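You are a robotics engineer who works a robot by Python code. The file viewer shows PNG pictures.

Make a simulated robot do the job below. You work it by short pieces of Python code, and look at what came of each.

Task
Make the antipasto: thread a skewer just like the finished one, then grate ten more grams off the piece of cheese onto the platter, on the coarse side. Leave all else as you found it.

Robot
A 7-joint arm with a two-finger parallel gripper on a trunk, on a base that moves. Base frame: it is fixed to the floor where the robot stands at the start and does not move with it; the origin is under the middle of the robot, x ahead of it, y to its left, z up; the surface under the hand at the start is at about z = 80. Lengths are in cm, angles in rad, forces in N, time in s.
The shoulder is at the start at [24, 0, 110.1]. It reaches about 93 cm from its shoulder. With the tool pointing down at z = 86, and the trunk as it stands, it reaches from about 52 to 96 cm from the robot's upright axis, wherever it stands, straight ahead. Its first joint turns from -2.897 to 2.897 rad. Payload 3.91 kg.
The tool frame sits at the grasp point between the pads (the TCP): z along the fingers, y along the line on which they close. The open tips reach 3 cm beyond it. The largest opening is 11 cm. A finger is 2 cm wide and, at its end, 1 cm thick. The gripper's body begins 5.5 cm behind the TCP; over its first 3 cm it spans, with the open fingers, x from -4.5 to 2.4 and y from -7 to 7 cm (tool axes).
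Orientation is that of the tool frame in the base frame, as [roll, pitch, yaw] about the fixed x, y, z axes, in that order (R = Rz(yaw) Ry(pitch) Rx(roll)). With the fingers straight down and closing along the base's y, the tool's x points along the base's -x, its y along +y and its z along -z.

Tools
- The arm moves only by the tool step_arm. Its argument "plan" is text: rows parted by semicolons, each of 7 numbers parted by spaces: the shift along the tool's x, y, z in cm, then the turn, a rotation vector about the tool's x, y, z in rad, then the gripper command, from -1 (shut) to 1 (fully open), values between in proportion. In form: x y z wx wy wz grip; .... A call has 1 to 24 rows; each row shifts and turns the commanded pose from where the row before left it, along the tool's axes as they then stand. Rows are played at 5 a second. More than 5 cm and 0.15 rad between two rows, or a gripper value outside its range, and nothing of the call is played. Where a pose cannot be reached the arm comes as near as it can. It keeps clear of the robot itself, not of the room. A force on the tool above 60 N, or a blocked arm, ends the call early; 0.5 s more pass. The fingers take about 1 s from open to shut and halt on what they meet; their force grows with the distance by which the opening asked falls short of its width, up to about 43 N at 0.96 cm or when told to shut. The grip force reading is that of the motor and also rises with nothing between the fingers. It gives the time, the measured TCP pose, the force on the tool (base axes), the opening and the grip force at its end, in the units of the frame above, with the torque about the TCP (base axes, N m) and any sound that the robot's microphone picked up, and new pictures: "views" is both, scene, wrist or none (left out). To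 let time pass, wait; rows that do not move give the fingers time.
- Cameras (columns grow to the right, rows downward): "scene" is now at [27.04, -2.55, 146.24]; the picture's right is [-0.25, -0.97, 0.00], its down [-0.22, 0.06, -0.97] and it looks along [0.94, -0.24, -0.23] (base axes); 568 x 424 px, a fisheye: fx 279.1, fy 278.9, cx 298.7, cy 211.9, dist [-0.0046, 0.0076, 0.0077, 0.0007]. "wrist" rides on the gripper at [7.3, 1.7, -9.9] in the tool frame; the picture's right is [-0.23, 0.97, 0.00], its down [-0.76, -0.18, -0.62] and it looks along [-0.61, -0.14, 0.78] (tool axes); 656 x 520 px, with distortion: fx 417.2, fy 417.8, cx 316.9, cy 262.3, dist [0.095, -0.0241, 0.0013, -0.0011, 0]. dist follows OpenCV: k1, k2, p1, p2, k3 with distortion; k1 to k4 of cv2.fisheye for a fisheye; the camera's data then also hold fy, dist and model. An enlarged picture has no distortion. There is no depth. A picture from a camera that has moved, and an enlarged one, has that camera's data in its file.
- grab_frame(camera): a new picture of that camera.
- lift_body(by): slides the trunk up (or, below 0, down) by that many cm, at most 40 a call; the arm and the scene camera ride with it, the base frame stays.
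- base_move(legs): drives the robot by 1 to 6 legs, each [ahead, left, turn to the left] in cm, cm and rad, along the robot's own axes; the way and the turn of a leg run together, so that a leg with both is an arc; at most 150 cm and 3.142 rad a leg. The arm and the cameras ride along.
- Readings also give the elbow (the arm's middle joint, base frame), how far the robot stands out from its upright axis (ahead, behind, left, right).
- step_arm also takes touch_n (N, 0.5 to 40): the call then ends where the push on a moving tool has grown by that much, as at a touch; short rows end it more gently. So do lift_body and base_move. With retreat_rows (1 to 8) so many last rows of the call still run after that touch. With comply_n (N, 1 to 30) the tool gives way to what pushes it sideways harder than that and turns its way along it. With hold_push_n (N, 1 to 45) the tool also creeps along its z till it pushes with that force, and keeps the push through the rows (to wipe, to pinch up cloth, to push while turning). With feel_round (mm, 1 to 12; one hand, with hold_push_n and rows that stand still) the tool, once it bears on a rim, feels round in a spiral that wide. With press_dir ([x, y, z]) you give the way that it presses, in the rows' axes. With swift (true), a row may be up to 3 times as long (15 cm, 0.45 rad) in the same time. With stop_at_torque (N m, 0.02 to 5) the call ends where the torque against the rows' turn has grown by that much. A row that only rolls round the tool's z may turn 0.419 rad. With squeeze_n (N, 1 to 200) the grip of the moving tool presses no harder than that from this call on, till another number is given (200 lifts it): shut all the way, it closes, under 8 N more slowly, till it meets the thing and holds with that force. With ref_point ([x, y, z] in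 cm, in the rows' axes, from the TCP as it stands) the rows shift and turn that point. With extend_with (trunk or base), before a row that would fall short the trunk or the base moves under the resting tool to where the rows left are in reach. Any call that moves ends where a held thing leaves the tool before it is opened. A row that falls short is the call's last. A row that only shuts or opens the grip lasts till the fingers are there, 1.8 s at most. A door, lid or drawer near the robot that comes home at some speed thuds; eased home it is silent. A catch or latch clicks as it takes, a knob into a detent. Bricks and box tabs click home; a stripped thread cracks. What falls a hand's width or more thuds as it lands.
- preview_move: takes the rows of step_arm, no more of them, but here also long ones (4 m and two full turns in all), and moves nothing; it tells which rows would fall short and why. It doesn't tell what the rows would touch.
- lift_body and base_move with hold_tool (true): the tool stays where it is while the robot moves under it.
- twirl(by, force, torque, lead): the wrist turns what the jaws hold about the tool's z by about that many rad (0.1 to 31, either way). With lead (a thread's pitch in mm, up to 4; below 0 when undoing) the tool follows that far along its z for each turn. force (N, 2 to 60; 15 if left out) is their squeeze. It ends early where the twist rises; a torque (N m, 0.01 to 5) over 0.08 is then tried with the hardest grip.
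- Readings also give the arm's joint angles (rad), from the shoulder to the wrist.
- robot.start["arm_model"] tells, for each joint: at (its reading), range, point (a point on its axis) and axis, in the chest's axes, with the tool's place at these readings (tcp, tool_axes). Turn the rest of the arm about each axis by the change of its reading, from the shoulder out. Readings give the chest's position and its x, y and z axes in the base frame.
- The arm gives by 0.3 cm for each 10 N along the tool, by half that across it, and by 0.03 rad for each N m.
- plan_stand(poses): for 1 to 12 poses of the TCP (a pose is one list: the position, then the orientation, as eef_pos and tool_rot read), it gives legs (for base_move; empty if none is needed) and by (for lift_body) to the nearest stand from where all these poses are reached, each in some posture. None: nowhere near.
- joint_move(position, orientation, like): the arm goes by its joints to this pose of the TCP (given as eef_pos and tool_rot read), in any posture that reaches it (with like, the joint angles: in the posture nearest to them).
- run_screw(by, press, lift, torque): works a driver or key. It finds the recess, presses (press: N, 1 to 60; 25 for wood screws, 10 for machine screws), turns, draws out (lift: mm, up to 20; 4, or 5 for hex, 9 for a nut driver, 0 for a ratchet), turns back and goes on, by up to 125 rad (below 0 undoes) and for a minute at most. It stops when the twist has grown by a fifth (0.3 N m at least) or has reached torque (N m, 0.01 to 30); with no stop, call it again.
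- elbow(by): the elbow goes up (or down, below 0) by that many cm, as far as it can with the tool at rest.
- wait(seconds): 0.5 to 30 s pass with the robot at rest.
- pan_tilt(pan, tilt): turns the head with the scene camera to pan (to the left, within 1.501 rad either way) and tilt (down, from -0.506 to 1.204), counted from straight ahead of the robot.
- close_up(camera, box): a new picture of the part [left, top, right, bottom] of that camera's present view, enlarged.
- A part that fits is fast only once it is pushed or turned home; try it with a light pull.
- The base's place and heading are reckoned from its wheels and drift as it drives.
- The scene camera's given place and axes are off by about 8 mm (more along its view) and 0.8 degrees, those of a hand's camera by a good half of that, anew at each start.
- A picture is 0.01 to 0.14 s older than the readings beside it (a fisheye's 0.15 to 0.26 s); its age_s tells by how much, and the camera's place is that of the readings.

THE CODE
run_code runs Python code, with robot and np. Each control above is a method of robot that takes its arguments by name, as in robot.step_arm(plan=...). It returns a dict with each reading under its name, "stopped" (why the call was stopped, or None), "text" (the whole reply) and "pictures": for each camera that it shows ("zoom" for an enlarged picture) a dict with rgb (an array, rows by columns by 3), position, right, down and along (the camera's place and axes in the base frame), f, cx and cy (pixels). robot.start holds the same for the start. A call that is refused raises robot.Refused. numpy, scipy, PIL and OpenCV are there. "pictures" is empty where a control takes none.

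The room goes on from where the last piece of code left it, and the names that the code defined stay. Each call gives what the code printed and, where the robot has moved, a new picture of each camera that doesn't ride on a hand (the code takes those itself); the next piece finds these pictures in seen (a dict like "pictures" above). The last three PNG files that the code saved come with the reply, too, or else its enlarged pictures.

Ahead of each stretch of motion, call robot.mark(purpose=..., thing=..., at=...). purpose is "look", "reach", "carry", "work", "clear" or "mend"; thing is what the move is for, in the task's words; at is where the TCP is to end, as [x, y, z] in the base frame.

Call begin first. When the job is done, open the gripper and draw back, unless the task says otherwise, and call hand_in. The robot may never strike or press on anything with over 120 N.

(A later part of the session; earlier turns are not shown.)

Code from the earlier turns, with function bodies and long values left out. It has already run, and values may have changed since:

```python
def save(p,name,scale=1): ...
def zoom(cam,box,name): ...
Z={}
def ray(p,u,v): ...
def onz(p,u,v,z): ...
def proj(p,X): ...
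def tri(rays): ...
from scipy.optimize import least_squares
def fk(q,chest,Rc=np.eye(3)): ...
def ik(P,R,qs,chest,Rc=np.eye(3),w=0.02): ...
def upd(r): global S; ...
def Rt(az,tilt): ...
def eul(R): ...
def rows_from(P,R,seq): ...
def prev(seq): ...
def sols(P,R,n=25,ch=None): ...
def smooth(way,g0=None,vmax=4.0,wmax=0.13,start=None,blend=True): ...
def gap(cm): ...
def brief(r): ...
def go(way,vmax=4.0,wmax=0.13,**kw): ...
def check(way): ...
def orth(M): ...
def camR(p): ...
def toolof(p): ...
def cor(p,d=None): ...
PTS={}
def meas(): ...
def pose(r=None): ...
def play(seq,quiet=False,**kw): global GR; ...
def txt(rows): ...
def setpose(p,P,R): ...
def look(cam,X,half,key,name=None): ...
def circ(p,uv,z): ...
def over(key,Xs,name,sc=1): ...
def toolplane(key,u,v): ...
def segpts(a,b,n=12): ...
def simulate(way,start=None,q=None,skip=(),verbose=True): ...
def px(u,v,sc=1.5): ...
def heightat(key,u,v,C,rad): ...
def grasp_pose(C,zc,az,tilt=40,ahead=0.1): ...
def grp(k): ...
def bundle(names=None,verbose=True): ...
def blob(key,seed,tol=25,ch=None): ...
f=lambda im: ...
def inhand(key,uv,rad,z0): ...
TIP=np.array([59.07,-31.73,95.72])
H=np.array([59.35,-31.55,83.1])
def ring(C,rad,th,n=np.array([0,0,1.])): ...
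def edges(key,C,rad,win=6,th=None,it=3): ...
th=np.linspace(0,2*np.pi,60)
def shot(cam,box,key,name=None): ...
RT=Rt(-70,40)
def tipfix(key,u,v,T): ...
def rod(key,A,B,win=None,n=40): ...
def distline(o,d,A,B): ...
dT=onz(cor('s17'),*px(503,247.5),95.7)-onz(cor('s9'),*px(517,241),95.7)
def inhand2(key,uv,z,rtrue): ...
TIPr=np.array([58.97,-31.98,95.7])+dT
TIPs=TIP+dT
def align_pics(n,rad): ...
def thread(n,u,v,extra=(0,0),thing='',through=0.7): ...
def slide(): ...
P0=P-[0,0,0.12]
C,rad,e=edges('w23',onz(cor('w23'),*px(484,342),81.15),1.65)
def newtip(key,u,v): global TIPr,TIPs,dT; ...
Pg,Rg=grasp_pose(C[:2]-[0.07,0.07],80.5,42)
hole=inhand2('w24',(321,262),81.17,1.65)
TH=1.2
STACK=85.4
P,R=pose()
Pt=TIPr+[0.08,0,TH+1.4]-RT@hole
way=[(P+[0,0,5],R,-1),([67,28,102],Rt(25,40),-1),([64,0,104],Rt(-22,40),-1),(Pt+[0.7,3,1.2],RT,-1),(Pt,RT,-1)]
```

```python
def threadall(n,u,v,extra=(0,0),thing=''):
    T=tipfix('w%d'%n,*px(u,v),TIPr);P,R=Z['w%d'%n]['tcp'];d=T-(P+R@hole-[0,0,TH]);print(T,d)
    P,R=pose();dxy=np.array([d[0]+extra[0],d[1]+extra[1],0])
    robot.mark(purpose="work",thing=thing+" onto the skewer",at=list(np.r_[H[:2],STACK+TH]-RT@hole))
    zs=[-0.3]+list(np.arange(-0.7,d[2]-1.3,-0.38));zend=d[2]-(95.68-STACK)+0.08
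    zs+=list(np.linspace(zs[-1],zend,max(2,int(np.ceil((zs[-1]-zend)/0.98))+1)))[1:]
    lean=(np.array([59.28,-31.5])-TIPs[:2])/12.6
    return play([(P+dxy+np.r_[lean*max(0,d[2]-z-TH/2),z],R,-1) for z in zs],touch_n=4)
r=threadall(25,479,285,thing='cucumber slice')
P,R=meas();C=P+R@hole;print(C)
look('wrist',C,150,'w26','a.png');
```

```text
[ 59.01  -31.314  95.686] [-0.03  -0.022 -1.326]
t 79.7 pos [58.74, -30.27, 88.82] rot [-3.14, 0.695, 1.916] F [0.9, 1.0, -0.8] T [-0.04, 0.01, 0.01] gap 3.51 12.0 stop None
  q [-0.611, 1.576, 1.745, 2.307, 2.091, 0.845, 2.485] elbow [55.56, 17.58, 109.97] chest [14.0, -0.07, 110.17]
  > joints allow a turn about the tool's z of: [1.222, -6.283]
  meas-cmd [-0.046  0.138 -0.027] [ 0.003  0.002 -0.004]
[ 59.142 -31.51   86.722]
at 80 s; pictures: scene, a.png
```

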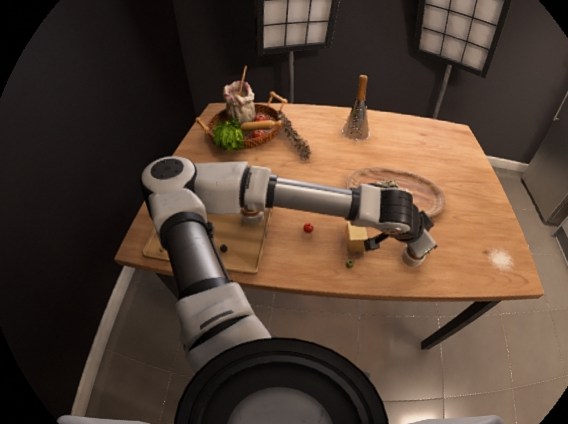

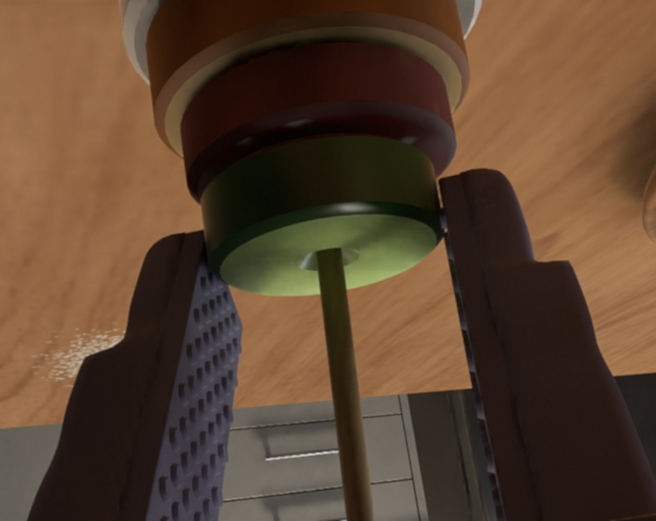

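```python
P,R=pose()
Pg,Rg=grasp_pose([92.75,22.0],80.45,0)
g=gap(5.4)
way=[(P-R[:,2]*5+[-0.3,0.8,0],R,g),([62,-19,101.5],Rt(-58,40),g),([71,3,105],Rt(-30,40),g),([84,19,101],Rt(-5,40),g),(Pg+[-1.6,0,5.5],Rg,g)]
simulate(way+[(Pg,Rg,g)]);prev(way+[(Pg,Rg,g)])
robot.mark(purpose="clear",thing="cucumber slice",at=list(way[0][0]))
r=play([(P,R,g)],quiet=True)
robot.mark(purpose="reach",thing="mozzarella ball",at=list(Pg))
r=play(smooth(way)+[way[-1]])
look('wrist',PTS['moz'],100,'w27');over('w27',[PTS['moz']],'a.png',1.5)
look('scene',H+[0,0,6],36,'s27');over('s27',[TIPs,H+[0,0,3.6]],'b.png',1.5)
```

```text
rows 22 err 0.0 elbow [ 43.584  29.944 105.274] min z 105.3 q [-1.09   1.449  1.717  1.397  1.969  0.758  2.668] 
  {'fin': (4.8, 'fing'), 'finb': (7.6, 'body'), 'yel': (6.2, 'cam'), 'cheese': (7.2, 'cam'), 'sk': (0.7, 'fing'), 'hold': (4.5, 'fing'), 'table': (3.9, 'cam')}
every row is in reach
t 85.5 pos [89.96, 22.16, 88.78] rot [3.138, 0.692, 3.129] F [-0.4, -0.1, 0.4] T [0.02, -0.05, -0.02] gap 5.4 0.0 stop None
  q [-1.141, 1.56, 1.695, 1.496, 1.88, 0.808, 2.656] elbow [42.05, 31.24, 108.85] chest [14.12, -0.0, 109.85]
  > joints allow a turn about the tool's z of: [0.349, -6.283]
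  meas-cmd [ 0.008  0.147 -0.078] [ 0.003  0.006 -0.01 ]
at 85 s; pictures: scene, a.png, b.png
```

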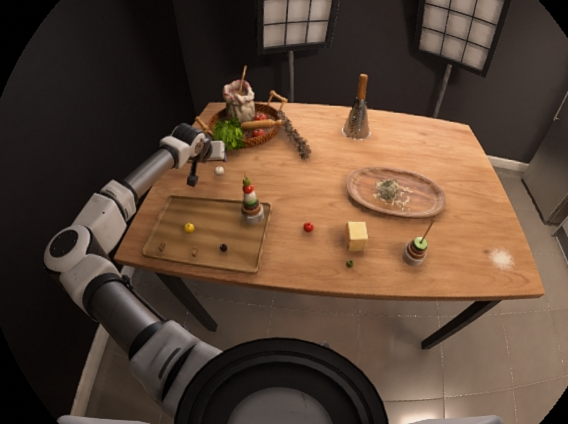

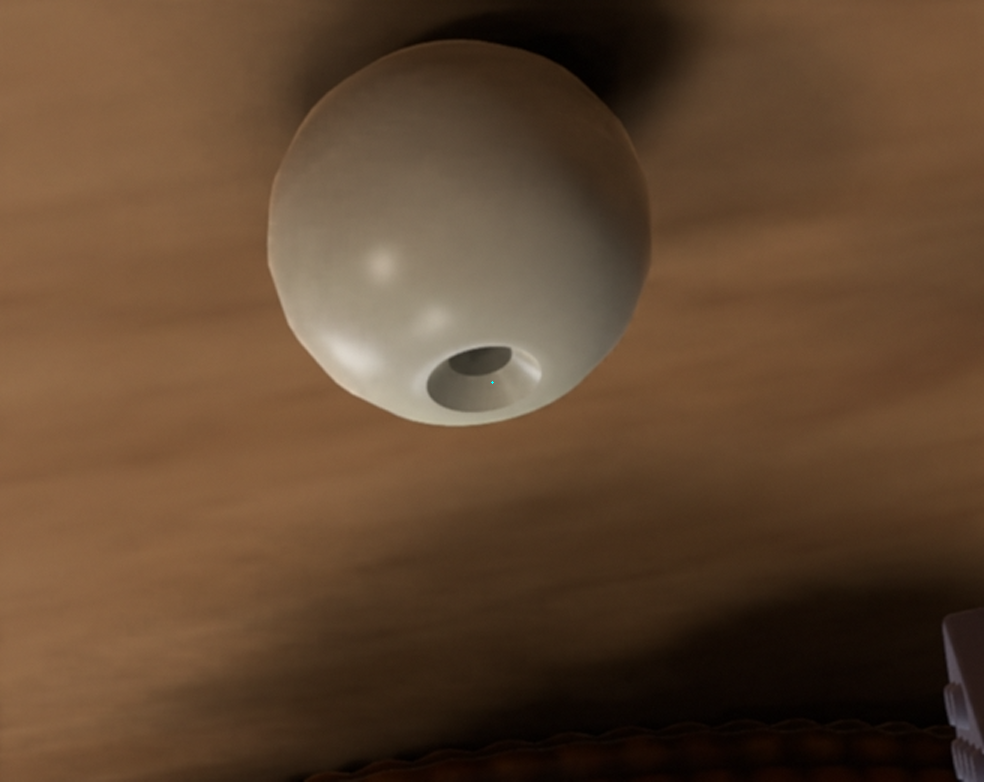

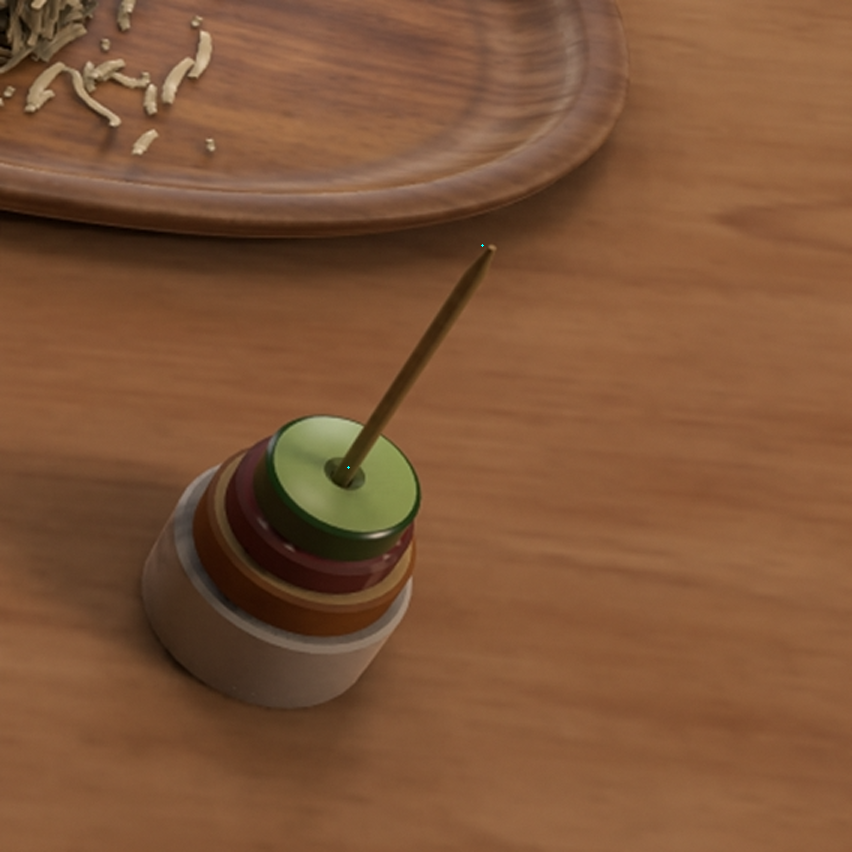

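```python
def newtip(key,u,v,cu,cv_):
    global dT,TIPr,TIPs
    ref=onz(cor(key),*px(cu,cv_),81)-onz(cor('s9'),*px(217,141),81)
    dT=onz(cor(key),*px(u,v),95.7)-onz(cor('s9'),*px(517,241),95.7)-ref*0.85
    TIPr=np.array([59.0,-31.96,95.68])+dT;TIPs=TIP+dT;print('tip',TIPs,'ref',ref)
newtip('s27',491,247,210,144)
C,rad,e=edges('w27',onz(cor('w27'),*px(484,379),82.42),0.42,win=4);print(C,rad,e)
def sphere(key,uv):
    D=np.array([ray(cor(key),u,v)[1] for u,v in uv]);x=np.linalg.lstsq(D,np.ones(len(D)),rcond=None)[0];a=np.arccos(1/np.linalg.norm(x));return cor(key)['position'],x/np.linalg.norm(x),a
def width(key,a,b):
    o,d1=ray(cor(key),*a);_,d2=ray(cor(key),*b);m=d1+d2;return o,m/np.linalg.norm(m),np.arccos(d1@d2)/2
o,m,a=width('w27',px(268,262),px(650,205));D=distline(o,m,C,C+[0,0,1]);print(o+m*D,D*np.sin(a))
Pg,Rg=grasp_pose([92.72,C[1]-0.14],80.42,0)
r=play(smooth([(Pg,Rg,gap(4.4))],vmax=2.2)+[(Pg,Rg,gap(4.4)),(Pg,Rg,-1)],squeeze_n=8)
look('wrist',PTS['moz']-[0,0,1],100,'w28');over('w28',[C],'a.png',1.5)
```

```text
tip [ 58.934 -31.235  95.72 ] ref [ 0.041 -0.023  0.   ]
[92.592 21.92  82.42 ] 0.4537760914955397 0.2446381145147532
[92.59  21.906 81.101] 1.5420938099565153
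t 87.9 pos [91.4, 21.94, 83.12] rot [3.138, 0.697, 3.136] F [-0.6, -0.4, -0.5] T [-0.02, 0.0, 0.01] gap 2.98 10.3 stop None
  q [-1.084, 1.482, 1.752, 1.401, 1.95, 0.735, 2.646] elbow [43.96, 30.27, 105.98] chest [14.13, -0.0, 109.85]
  > mean force: [-0.05, -0.08, 0.04]
  > joints allow a turn about the tool's z of: [0.349, -6.283]
  meas-cmd [-0.019  0.092 -0.198] [ 0.003  0.001 -0.002]
at 88 s; pictures: scene, a.png
```

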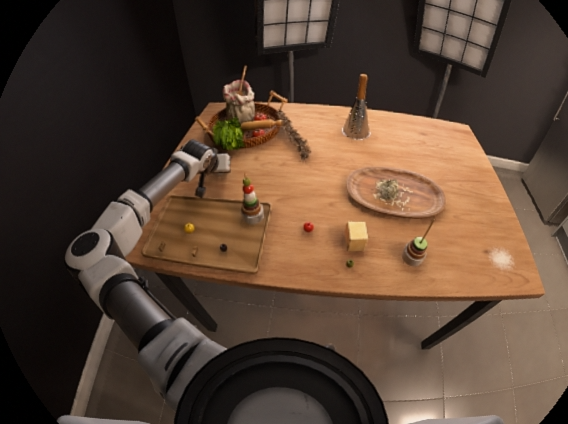

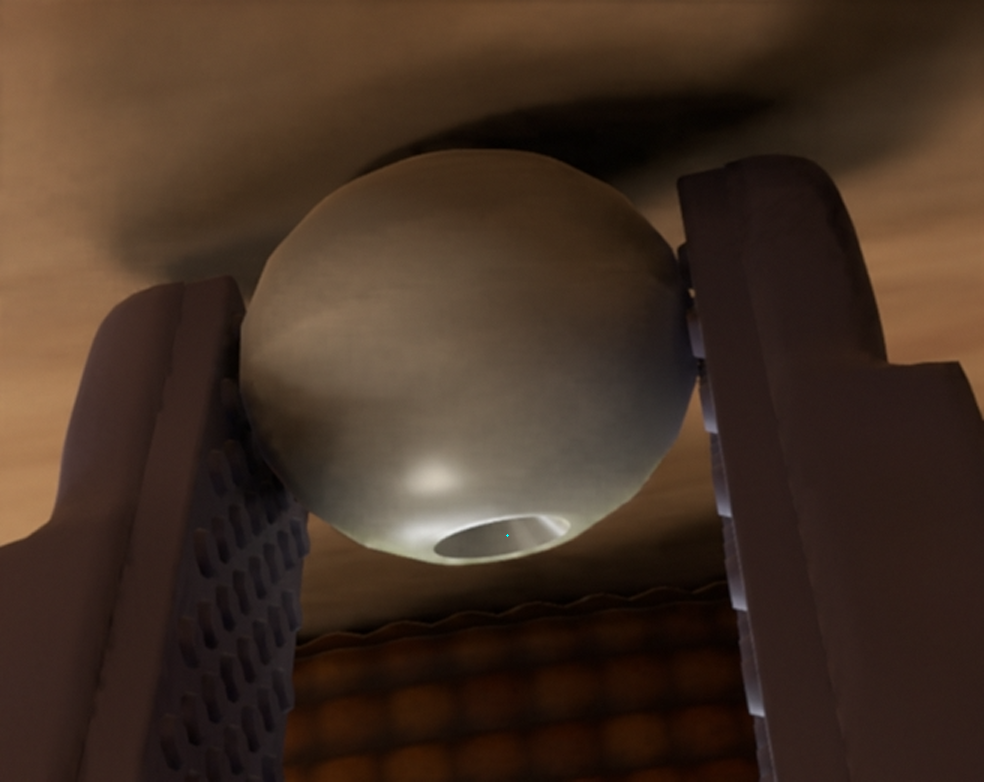

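```python
def ballhand(key,L,Rr,top,rtrue):
    o,m,a=width(key,px(*L),px(*Rr));Cc=o+m*rtrue/np.sin(a);P,R=Z[key]['tcp']
    o,d=ray(cor(key),*px(*top));Tt=o+d*distline(o,d,Cc,Cc+[0,0,1]);print('centre',Cc,'top',Tt);return R.T@(Tt-P)
hole=ballhand('w28',(241,382),(694,322),(502,536),1.535);P,R=Z['w28']['tcp'];h2=R.T@(onz(cor('w28'),*px(502,536),82.42)-P);print(hole,h2)
hole=0.65*hole+0.35*h2;assert np.linalg.norm(hole-h2)<0.3
TH=2.5;STACK=86.6
P,R=pose()
Pt=TIPr+[0.05,0,TH+1.4]-RT@hole
way=[(P+[-0.5,0,5],R,-1),([84,18,102],Rt(-8,40),-1),([69,-5,105.5],Rt(-40,40),-1),(Pt+[0.9,3,1.2],RT,-1),(Pt,RT,-1)]
simulate(way)
robot.mark(purpose="carry",thing="mozzarella ball",at=list(np.r_[H[:2],STACK+TH]-RT@hole))
r=play(smooth(way,vmax=4.2)+[way[-1]]*2)
def align_ball(n,rad):
    look('wrist',TIPr+[0,0,1.5],130,'w%d'%n);P,R=Z['w%d'%n]['tcp'];C=P+R@hole;print('hole',C,'tip',TIPr)
    over('w%d'%n,[TIPr,C,C-[0,0,TH],np.r_[C[:2],95.7]],'a.png',1.5)
    look('scene',TIPs+[0,0,-1],24,'s%d'%n);over('s%d'%n,np.r_[ring(C-[0,0,TH/2]+TIPs-TIPr,rad,th),ring(C-[0,0,TH*.8]+TIPs-TIPr,rad*.82,th),segpts(TIPs,H)],'b.png',1.5)
align_ball(29,1.53)
```

```text
centre [92.69  21.841 81.091] top [92.695 21.875 82.396]
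[-0.505  0.005  1.35 ] [-0.45   0.016  1.272]
rows 21 err 0.0 elbow [ 54.273  18.161 118.213] min z 107.1 q [-0.642  1.796  1.476  2.316  1.716  0.876  2.539] 
  {'fin': (5.5, 'wrist'), 'finb': (8.1, 'body'), 'yel': (6.9, 'cam'), 'sk': (1.9, 'fing'), 'table': (5.8, 'cam')}
t 92.5 pos [58.56, -30.23, 100.2] rot [-3.136, 0.702, 1.919] F [0.5, -0.6, 0.1] T [0.0, 0.02, -0.03] gap 2.98 10.0 stop None
  q [-0.646, 1.782, 1.485, 2.314, 1.721, 0.873, 2.552] elbow [54.15, 18.2, 117.81] chest [13.92, 0.04, 110.28]
  > mean force: [0.17, -0.7, 0.01]
  > joints allow a turn about the tool's z of: [0.349, -5.934]
  meas-cmd [-0.005  0.043 -0.132] [-0.004  0.003 -0.004]
hole [ 58.902 -31.426  99.451] tip [ 58.864 -31.465  95.68 ]
at 92 s; pictures: scene, a.png, b.png
```

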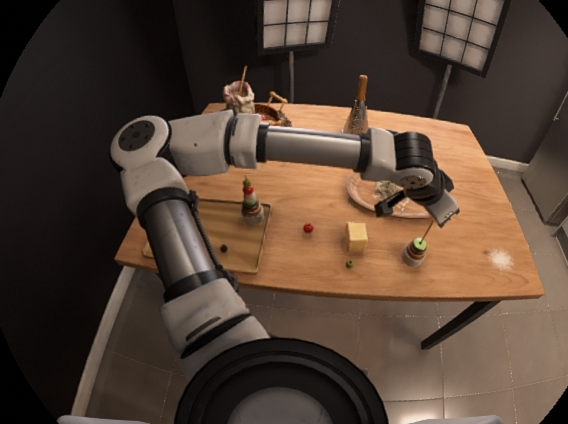

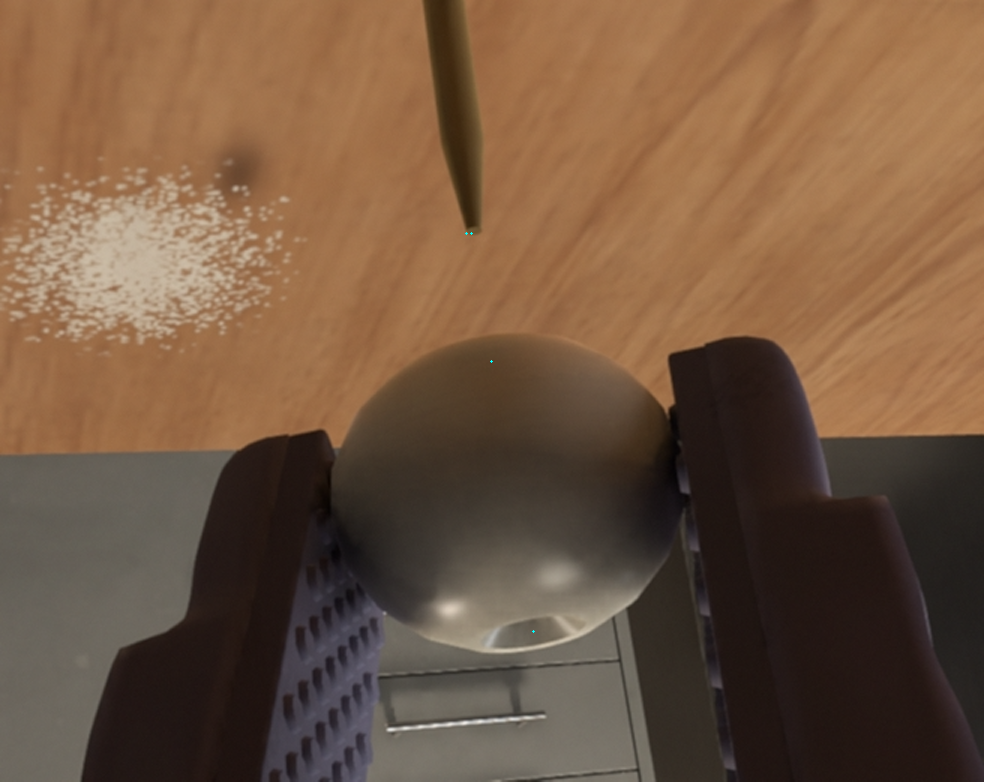

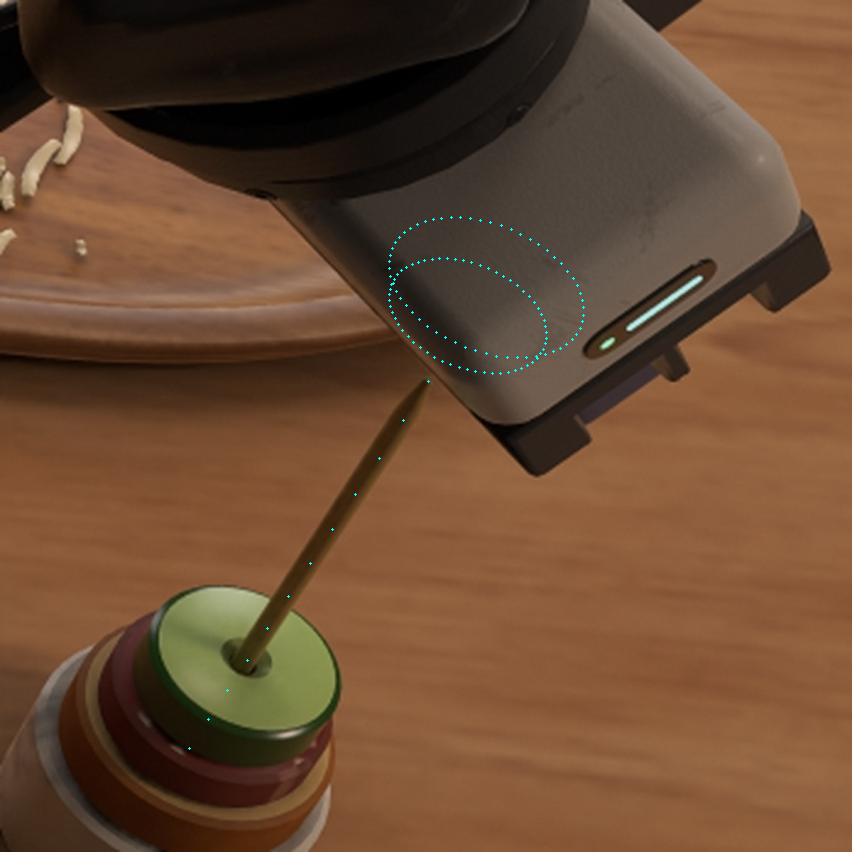

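```python
TH=2.55
r=thread(29,473,231,thing='mozzarella ball',through=-1.4)
look('wrist',TIPr,130,'w30');P,R=Z['w30']['tcp'];C=P+R@hole;over('w30',[TIPr,C,C-[0,0,TH],C-[0,0,TH+1],C-[0,0,TH+2]],'a.png',1.5)
```

```text
[ 58.923 -31.446  95.67 ] [ 0.021 -0.02  -1.232]
t 94.0 pos [58.62, -30.18, 97.77] rot [-3.136, 0.702, 1.919] F [0.3, 0.8, -0.8] T [-0.01, 0.0, -0.01] gap 2.98 10.1 stop None
  q [-0.641, 1.752, 1.546, 2.323, 1.799, 0.852, 2.527] elbow [54.85, 18.11, 117.0] chest [13.93, 0.03, 110.28]
  > joints allow a turn about the tool's z of: [0.524, -6.109]
  meas-cmd [ 0.067  0.132 -0.157] [-0.004  0.003 -0.004]
at 94 s; pictures: scene, a.png
```

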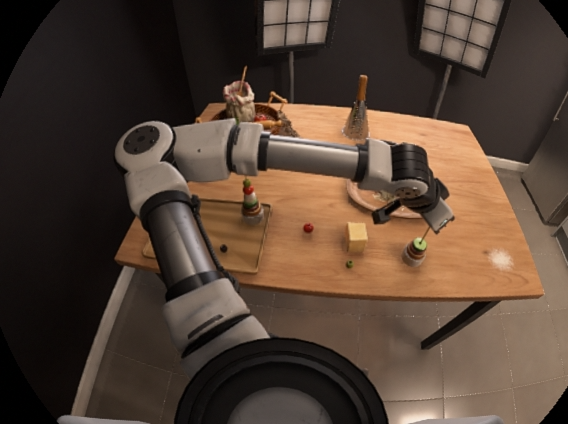

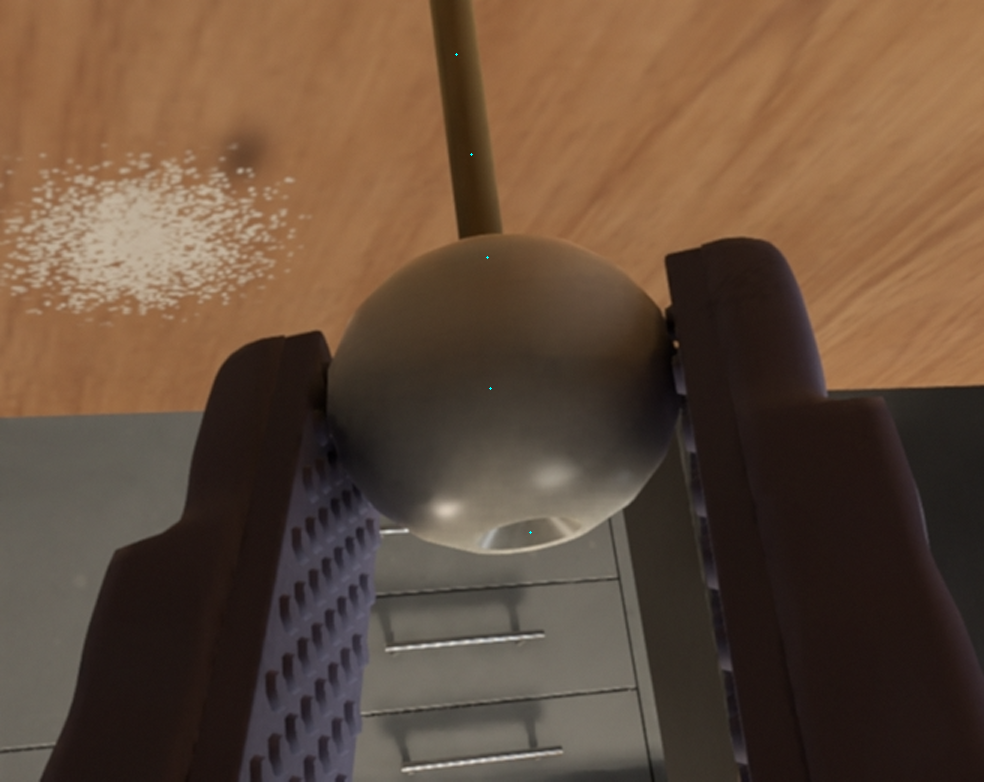

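```python
def slide():
    Pm,Rm=meas();C=Pm+Rm@hole;P,R=pose();dz=STACK+TH+0.05-C[2]
    k=-dz/12.6;lean=(np.array([59.25,-31.48])-TIPs[:2])*k
    return go([(P+np.r_[lean,dz],R,-1)],vmax=1.0,touch_n=4.5)
r=slide()
P,R=meas();C=P+R@hole;print(C)
look('wrist',C-[0,0,1],150,'w31','a.png')
c=cor('s9t');print(onz(c,121,123,82.5),onz(c,446,413,82.1));
for L,Rr,z in (((80,146),(160,147),81.25),((410,431),(474,431),81.05)):
    o,m,a=width('s9t',L,Rr);D=(z-o[2])/m[2];print(o+m*D,D*np.sin(a))
print(onz(cor('wf2'),110,137,82.5))
```

```text
t 97.5 pos [58.61, -30.38, 89.9] rot [-3.138, 0.702, 1.917] F [0.2, -0.7, 0.3] T [-0.01, -0.05, 0.02] gap 2.98 10.4 stop None
  q [-0.609, 1.634, 1.74, 2.313, 2.061, 0.806, 2.461] elbow [55.46, 17.67, 112.02] chest [13.94, 0.03, 110.27]
  > joints allow a turn about the tool's z of: [1.047, -6.283]
  meas-cmd [-0.122  0.101 -0.214] [-0.004  0.002 -0.004]
[ 59.004 -31.541  89.143]
[69.136 -5.213 82.5  ] [ 57.954 -14.477  82.1  ]
[69.088 -5.208 81.25 ] 1.3626073711203286
[ 57.926 -14.497  81.05 ] 0.9704679996837022
[69.074 -5.056 82.5  ]
at 98 s; pictures: scene, a.png
```

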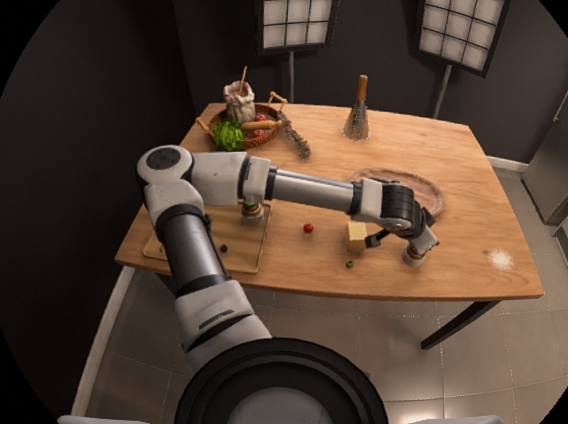

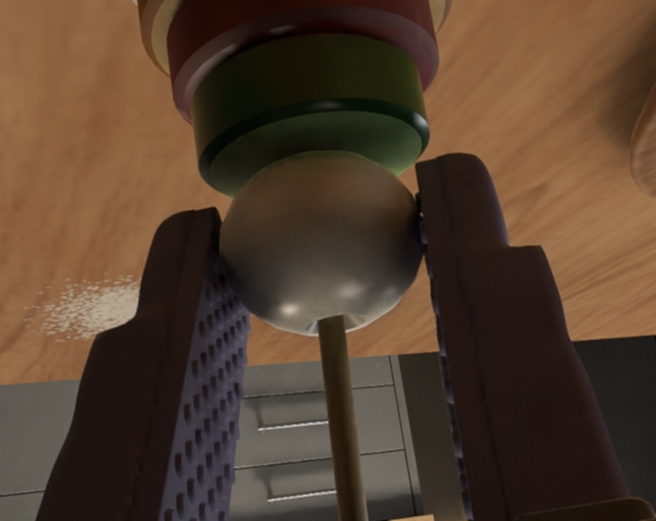

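```python
P,R=pose()
TOM=np.array([69.2,-5.2,82.45])
Pg,Rg=grasp_pose(TOM,80.42,-32)
g=gap(5.0)
way=[(P-R[:,2]*5+[-0.3,0.8,0],R,g),([61,-15,96],Rt(-52,40),g),(Pg+[-1.4,0.6,5.5],Rg,g)]
simulate(way+[(Pg,Rg,g)]);prev(way+[(Pg,Rg,g)])
robot.mark(purpose="clear",thing="mozzarella ball",at=list(way[0][0]))
r=play([(P,R,g)],quiet=True)
robot.mark(purpose="reach",thing="red tomato",at=list(Pg))
r=play(smooth(way,vmax=3.3)+[way[-1]]*2)
look('wrist',TOM-[0,0,1],100,'w32');over('w32',[TOM],'a.png',1.5)
look('scene',H+[0,0,6],36,'s32');over('s32',[TIPs,H+[0,0,6]],'b.png',1.5)
```

```text
rows 11 err 0.0 elbow [ 38.849  32.794 106.722] min z 106.7 q [-1.237  1.504  1.899  2.328  2.339  0.83   2.339] 
  {'fin': (6.4, 'body'), 'finb': (4.9, 'body'), 'cheese': (4.0, 'fing'), 'sk': (0.5, 'fing'), 'hold': (5.7, 'fing'), 'table': (3.9, 'cam')}
every row is in reach
t 101.1 pos [66.79, -3.66, 88.65] rot [3.14, 0.697, 2.581] F [0.0, 0.2, 0.1] T [-0.01, -0.01, -0.01] gap 5.01 0.2 stop None
  q [-1.295, 1.618, 1.778, 2.412, 2.175, 0.841, 2.356] elbow [36.94, 33.55, 111.24] chest [13.93, 0.03, 110.23]
  > mean force: [-0.08, 0.62, -0.03]
  > joints allow a turn about the tool's z of: [1.222, -6.283]
  meas-cmd [ 0.     0.23  -0.126] [ 0.001  0.    -0.001]
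at 101 s; pictures: scene, a.png, b.png
```

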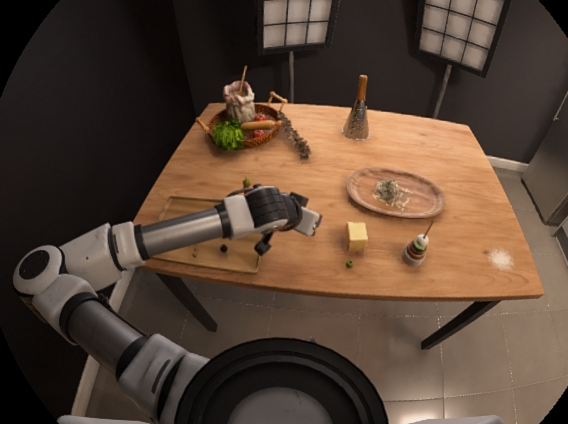

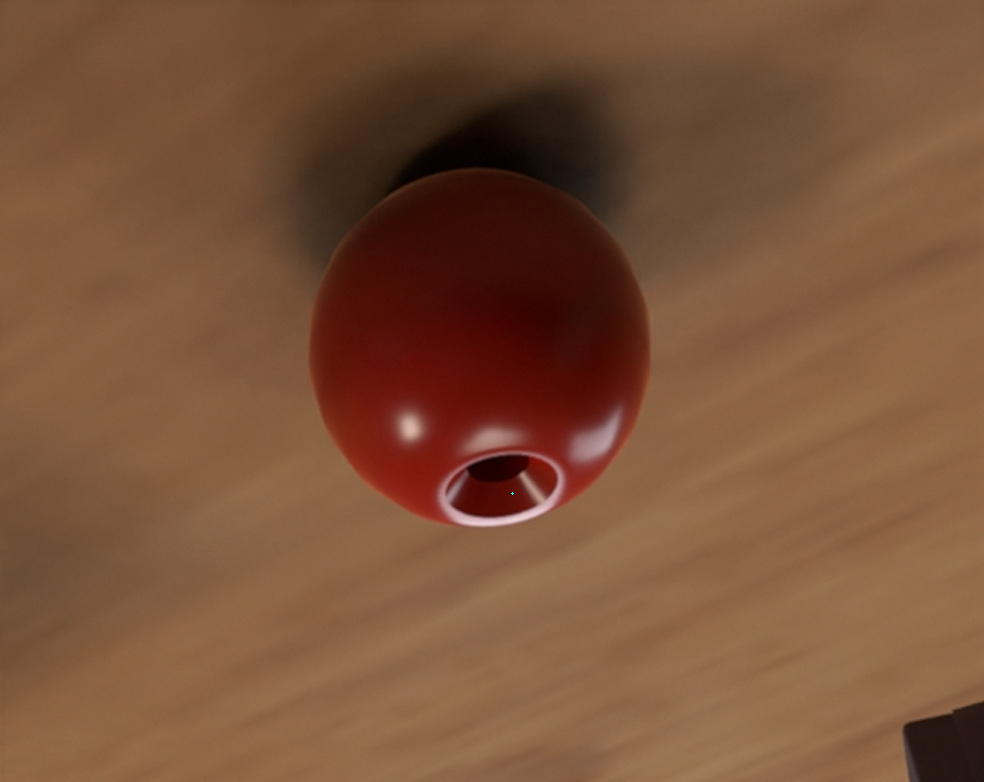

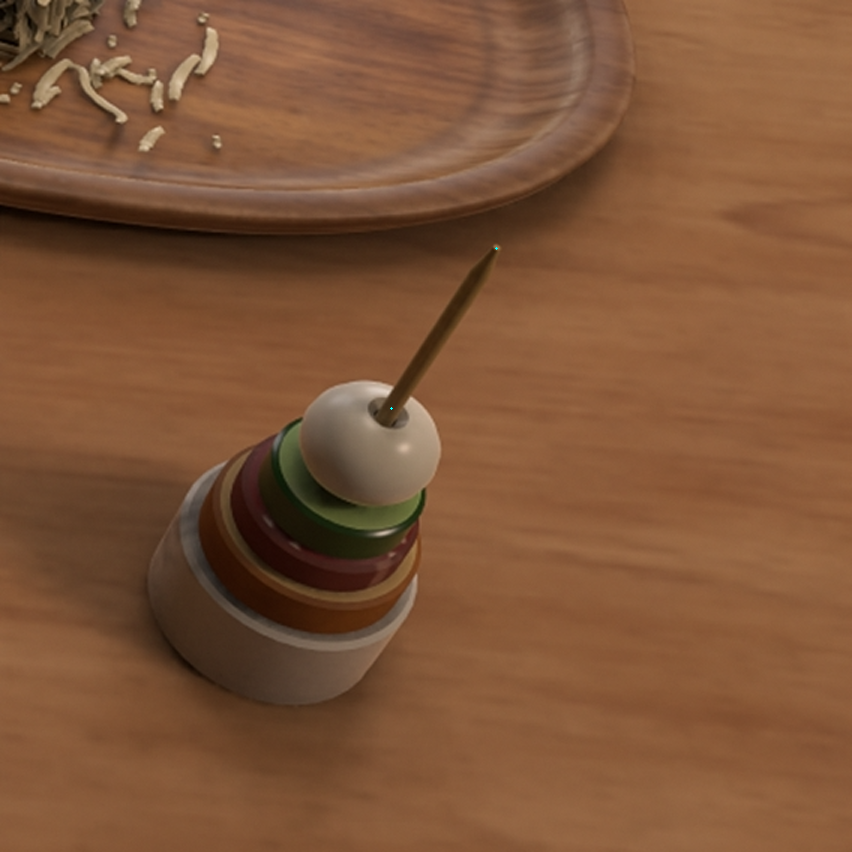

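```python
newtip('s32',496,247.5,217,141.5)
C=onz(cor('w32'),*px(502,486),82.42);print(C,tri([ray(cor('w32'),*px(502,486)),ray(cor('s9t'),121,123),ray(cor('wf2'),110,137)]))
Pg,Rg=grasp_pose(C[:2]-[0,0.18],80.42,-32)
r=play(smooth([(Pg,Rg,gap(4.2))],vmax=2.2)+[(Pg,Rg,gap(4.2)),(Pg,Rg,-1)],squeeze_n=8)
look('wrist',TOM-[0,0,1],100,'w33');over('w33',[C],'a.png',1.5)
```

```text
tip [ 58.93  -31.222  95.72 ] ref [-0.001 -0.014  0.   ]
[69.095 -5.205 82.42 ] (array([69.17 , -5.218, 82.373]), [0.037715278079844705, 0.05011401068139757, 0.05195733548813245])
t 103.8 pos [68.05, -4.73, 83.22] rot [3.14, 0.695, 2.579] F [0.5, 0.9, 0.0] T [0.02, 0.02, -0.04] gap 2.54 9.9 stop None
  q [-1.236, 1.511, 1.901, 2.335, 2.342, 0.829, 2.332] elbow [38.75, 32.59, 106.58] chest [13.93, 0.03, 110.23]
  > mean force: [0.06, -0.08, -0.1]
  > joints allow a turn about the tool's z of: [1.571, -6.283]
  meas-cmd [-0.029  0.038 -0.021] [ 0.003  0.001 -0.003]
at 104 s; pictures: scene, a.png
```

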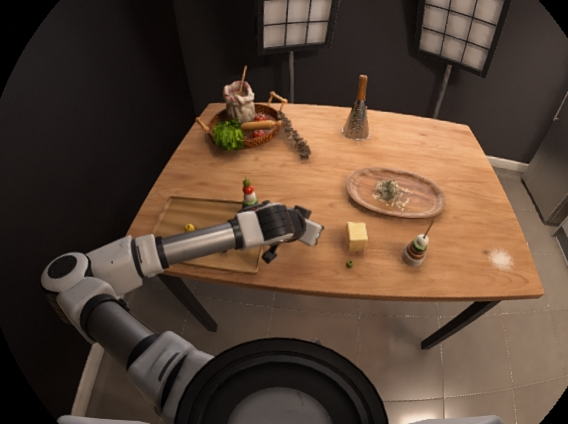

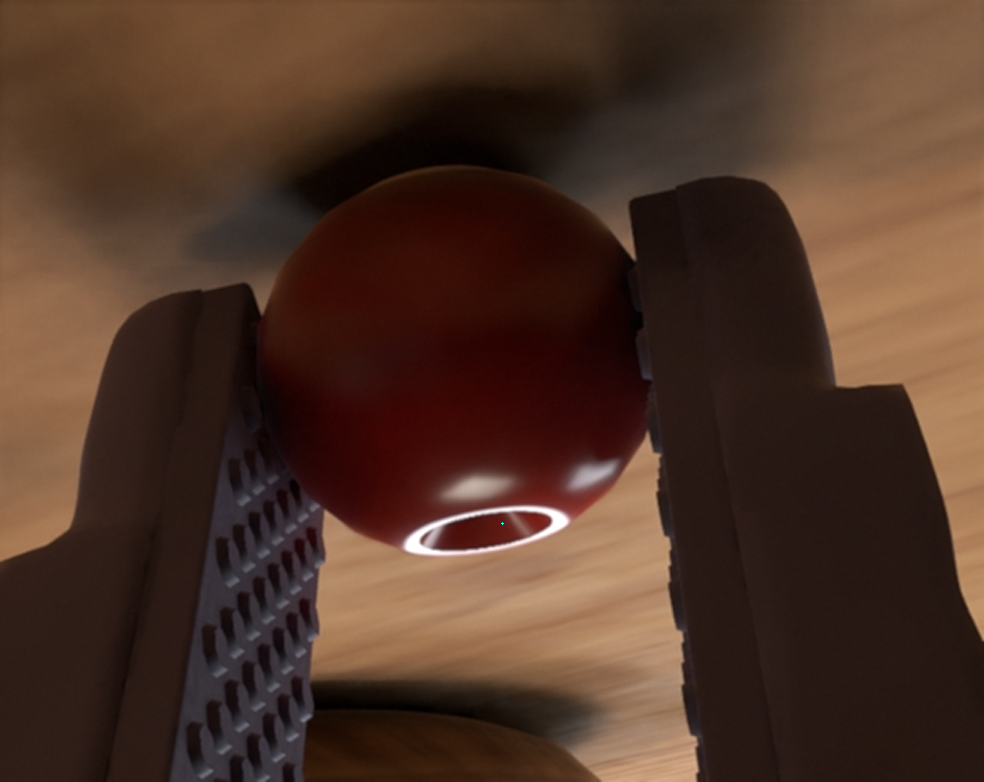

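```python
c=cor('w33');P,R=Z['w33']['tcp']
o,d=ray(c,*px(487,530.5));n=np.cross(d,[0,0,1]);n/=np.linalg.norm(n)
cands=[ray(c,*px(*a))[1] for a in [(257,365),(259,390),(264,415)]];dl=max(cands,key=lambda x:abs(x@n));a=np.arcsin(abs(dl@n));m=dl-n*(dl@n);m/=np.linalg.norm(m)
Cc=o+m*1.315/np.sin(a);h1=R.T@(o+d*distline(o,d,Cc,Cc+[0,0,1])-P)
h2=R.T@(onz(c,*px(487,530.5),82.4)-P);h3=R.T@(o+d*distline(o,d,np.array([69.17,-5.22,82.]),np.array([69.17,-5.22,83.]))-P)
print(Cc,h1,h2,h3)
hole=(h1+h2+h3)/3;assert np.linalg.norm(h1-h3)<0.4
TH=2.45;STACK=89.1
P,R=pose()
Pt=TIPr+[0.05,0,TH+1.4]-RT@hole
way=[(P+[-0.3,0,5],R,-1),([64,-15,100],Rt(-48,40),-1),(Pt+[0.9,3,1.2],RT,-1),(Pt,RT,-1)]
simulate(way)
robot.mark(purpose="carry",thing="red tomato",at=list(np.r_[H[:2],STACK+TH]-RT@hole))
r=play(smooth(way,vmax=3.5)+[way[-1]]*2)
align_ball(34,1.31)
```

```text
[68.668 -4.995 81.397] [-0.111  0.089  1.015] [-0.499  0.007  1.568] [-0.424  0.022  1.462]
Traceback (most recent call last):
  File "code54", line 7, in <module>
    hole=(h1+h2+h3)/3;assert np.linalg.norm(h1-h3)<0.4
                             ^^^^^^^^^^^^^^^^^^^^^^^^^
AssertionError
at 104 s; pictures: none, as the robot has not moved
```

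```python
def ringsize(key,cx,cy):
    im=Z[key]['rgb'].astype(float)[...,2];x0,y0=[int(t) for t in px(cx,cy)];sub=im[y0-28:y0+30,x0-58:x0+59]
    ys,xs=np.nonzero(sub>0.5*sub.max());uv=np.c_[xs+x0-58,ys+y0-28]
    X=np.array([onz(cor(key),u,v,82.4)[:2] for u,v in uv])
    s=least_squares(lambda c:np.linalg.norm(X-c[:2],axis=1)-c[2],np.r_[onz(cor(key),x0,y0,82.4)[:2],.46],loss='cauchy',f_scale=.05);return s.x
print(ringsize('w32',502,486),ringsize('w33',487,530))
o,m,a=width('w32',px(309,368),px(650,327));D=distline(o,m,C,C+[0,0,1]);print(o+m*D,D*np.sin(a))
def ellfit(key,pts,a,b,C0):
    Ds=[ray(cor(key),*px(*p)) for p in pts];Sx=np.array([1/a,1/a,1/b])
    def f(Cx):
        return [np.linalg.norm(np.cross((Cx-o)*Sx,d*Sx/np.linalg.norm(d*Sx)))-1 for o,d in Ds]
    s=least_squares(f,C0);return s.x,np.abs(s.fun).max()
p32=[(309,360),(651,335),(480,168),(345,235),(610,235),(330,432),(630,425),(405,184),(555,188)]
p33=[(257,365),(455,166),(275,288),(320,220),(390,178),(545,187),(605,232),(325,510),(635,450),(600,497)]
for b in (1.31,1.38,1.45):print(b,ellfit('w32',p32,1.315,b,C-[0,0,1.2]),ellfit('w33',p33,1.315,b,C-[0,0,1.2]))
```

```text
[69.139 -5.246  0.484] [69.189 -5.425  0.504]
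[69.093 -5.207 81.18 ] 1.3712371058987307
1.31 (array([68.809, -4.991, 81.485]), np.float64(0.022349542995878435)) (array([68.967, -5.277, 81.307]), np.float64(0.011305100430384352))
1.38 (array([68.899, -5.066, 81.432]), np.float64(0.030131167456874497)) (array([69.173, -5.456, 81.223]), np.float64(0.0270518121871548))
1.45 (array([68.979, -5.132, 81.39 ]), np.float64(0.04155687571600797)) (array([69.361, -5.619, 81.148]), np.float64(0.041548407434059076))
at 104 s; pictures: none, as the robot has not moved
```

```python
Cc=ellfit('w33',p33,1.337,1.337,C-[0,0,1.2])[0];o,d=ray(cor('w33'),*px(487,530.5));P,R=Z['w33']['tcp']
hole=R.T@(o+d*distline(o,d,Cc,Cc+[0,0,1])-P);print(Cc,hole,R.T@(Cc-P))
TH=2.45;STACK=89.1
P,R=pose()
Pt=TIPr+[0.05,0,TH+1.4]-RT@hole
way=[(P+[-0.3,0,5],R,-1),([64,-15,100],Rt(-48,40),-1),(Pt+[0.9,3,1.2],RT,-1),(Pt,RT,-1)]
simulate(way)
robot.mark(purpose="carry",thing="red tomato",at=list(np.r_[H[:2],STACK+TH]-RT@hole))
r=play(smooth(way,vmax=3.5)+[way[-1]]*2)
align_ball(34,1.31)
```

```text
[69.152 -5.43  81.223] [-0.494  0.007  1.562] [ 0.265 -0.024  2.464]
rows 11 err 0.0 elbow [ 54.037  18.319 118.437] min z 108.2 q [-0.646  1.792  1.483  2.315  1.721  0.872  2.543] 
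  {'fin': (6.7, 'body'), 'finb': (5.6, 'body'), 'cheese': (5.9, 'fing'), 'sk': (2.0, 'fing'), 'table': (5.8, 'cam')}
t 106.7 pos [58.63, -30.12, 100.04] rot [-3.141, 0.698, 1.92] F [0.0, -0.2, -0.2] T [0.03, 0.02, -0.01] gap 2.54 9.8 stop None
  q [-0.649, 1.805, 1.496, 2.316, 1.719, 0.853, 2.541] elbow [54.36, 18.17, 118.94] chest [13.93, 0.04, 110.25]
  > mean force: [0.05, -0.01, -0.39]
  > joints allow a turn about the tool's z of: [0.349, -5.934]
  meas-cmd [ 0.153 -0.013 -0.413] [0.001 0.    0.   ]
hole [ 59.063 -31.464  99.115] tip [ 58.86  -31.452  95.68 ]
at 107 s; pictures: scene, a.png, b.png
```

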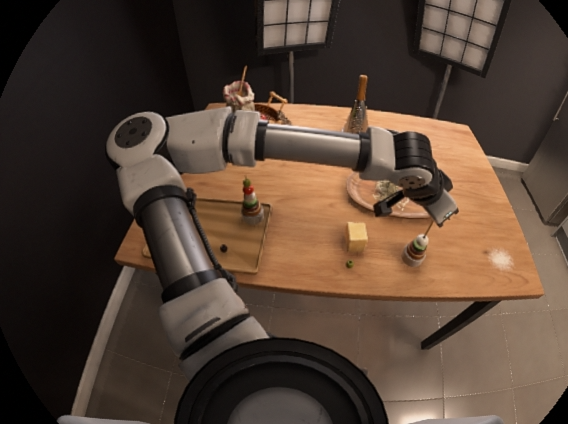

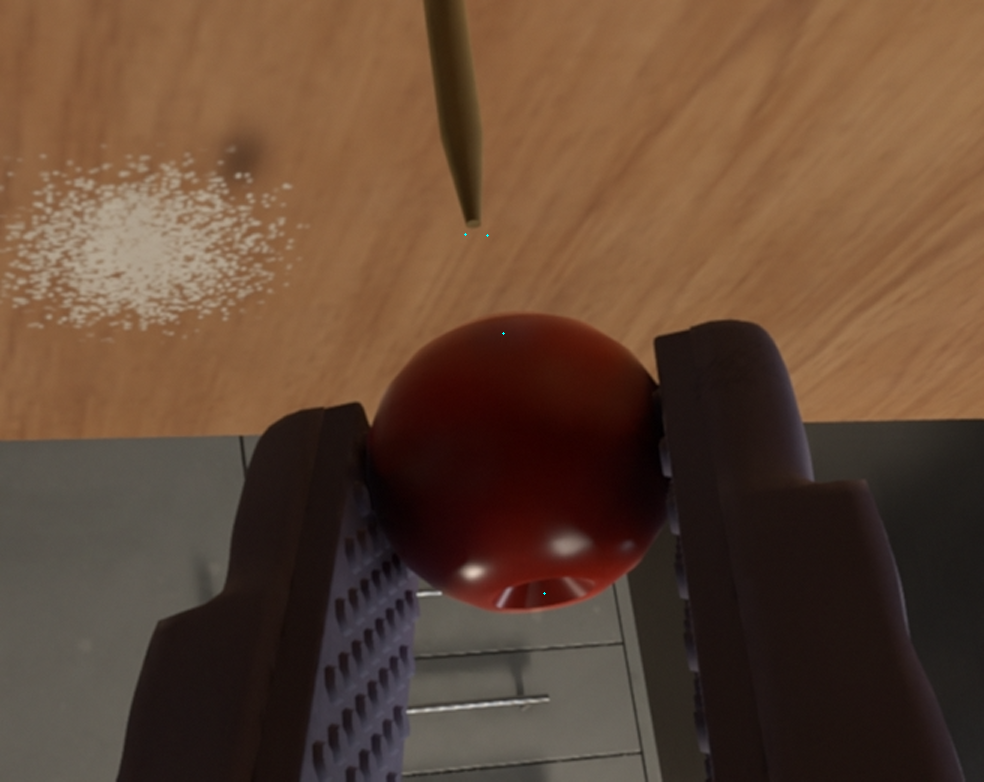

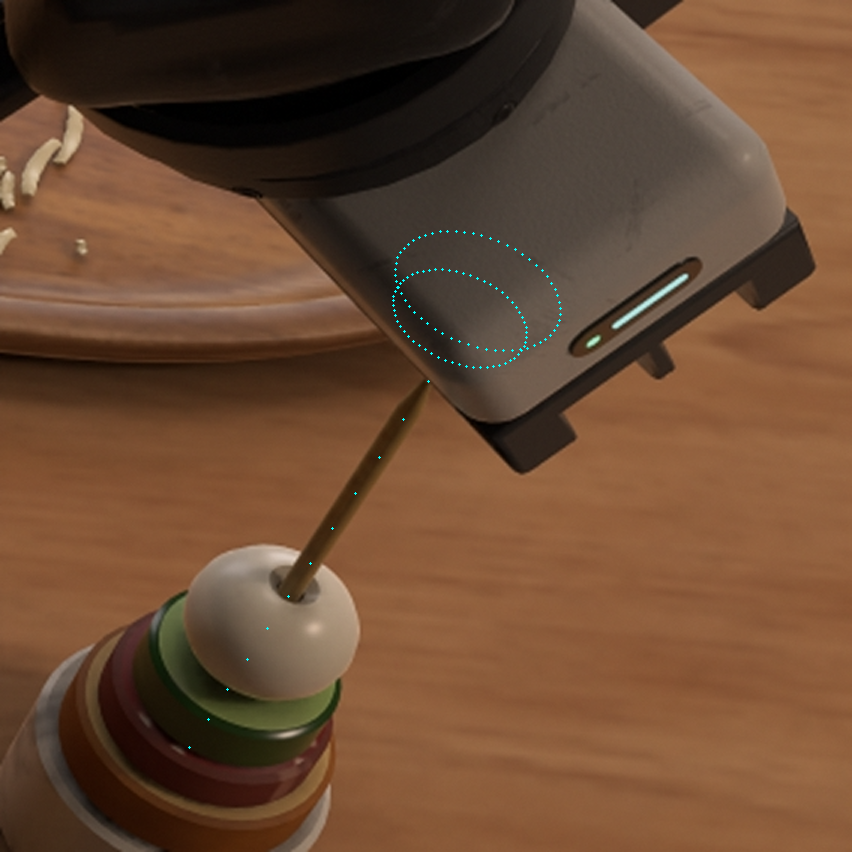

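```python
r=thread(34,473,224,thing='red tomato',through=-1.3)
look('wrist',TIPr,130,'w35');P,R=Z['w35']['tcp'];C=P+R@hole;over('w35',[TIPr,C,C-[0,0,TH],C-[0,0,TH+1],C-[0,0,TH+2]],'a.png',1.5)
```

```text
[ 58.933 -31.4    95.613] [-0.13   0.064 -1.052]
t 108.4 pos [58.3, -29.98, 97.94] rot [-3.139, 0.698, 1.92] F [0.2, 0.5, 0.2] T [0.01, -0.01, -0.01] gap 2.54 10.1 stop None
  q [-0.646, 1.782, 1.545, 2.337, 1.796, 0.838, 2.505] elbow [54.49, 18.4, 117.87] chest [13.93, 0.03, 110.25]
  > joints allow a turn about the tool's z of: [0.524, -6.109]
  meas-cmd [-0.093  0.068 -0.213] [-0.     0.002 -0.   ]
at 109 s; pictures: scene, a.png
```

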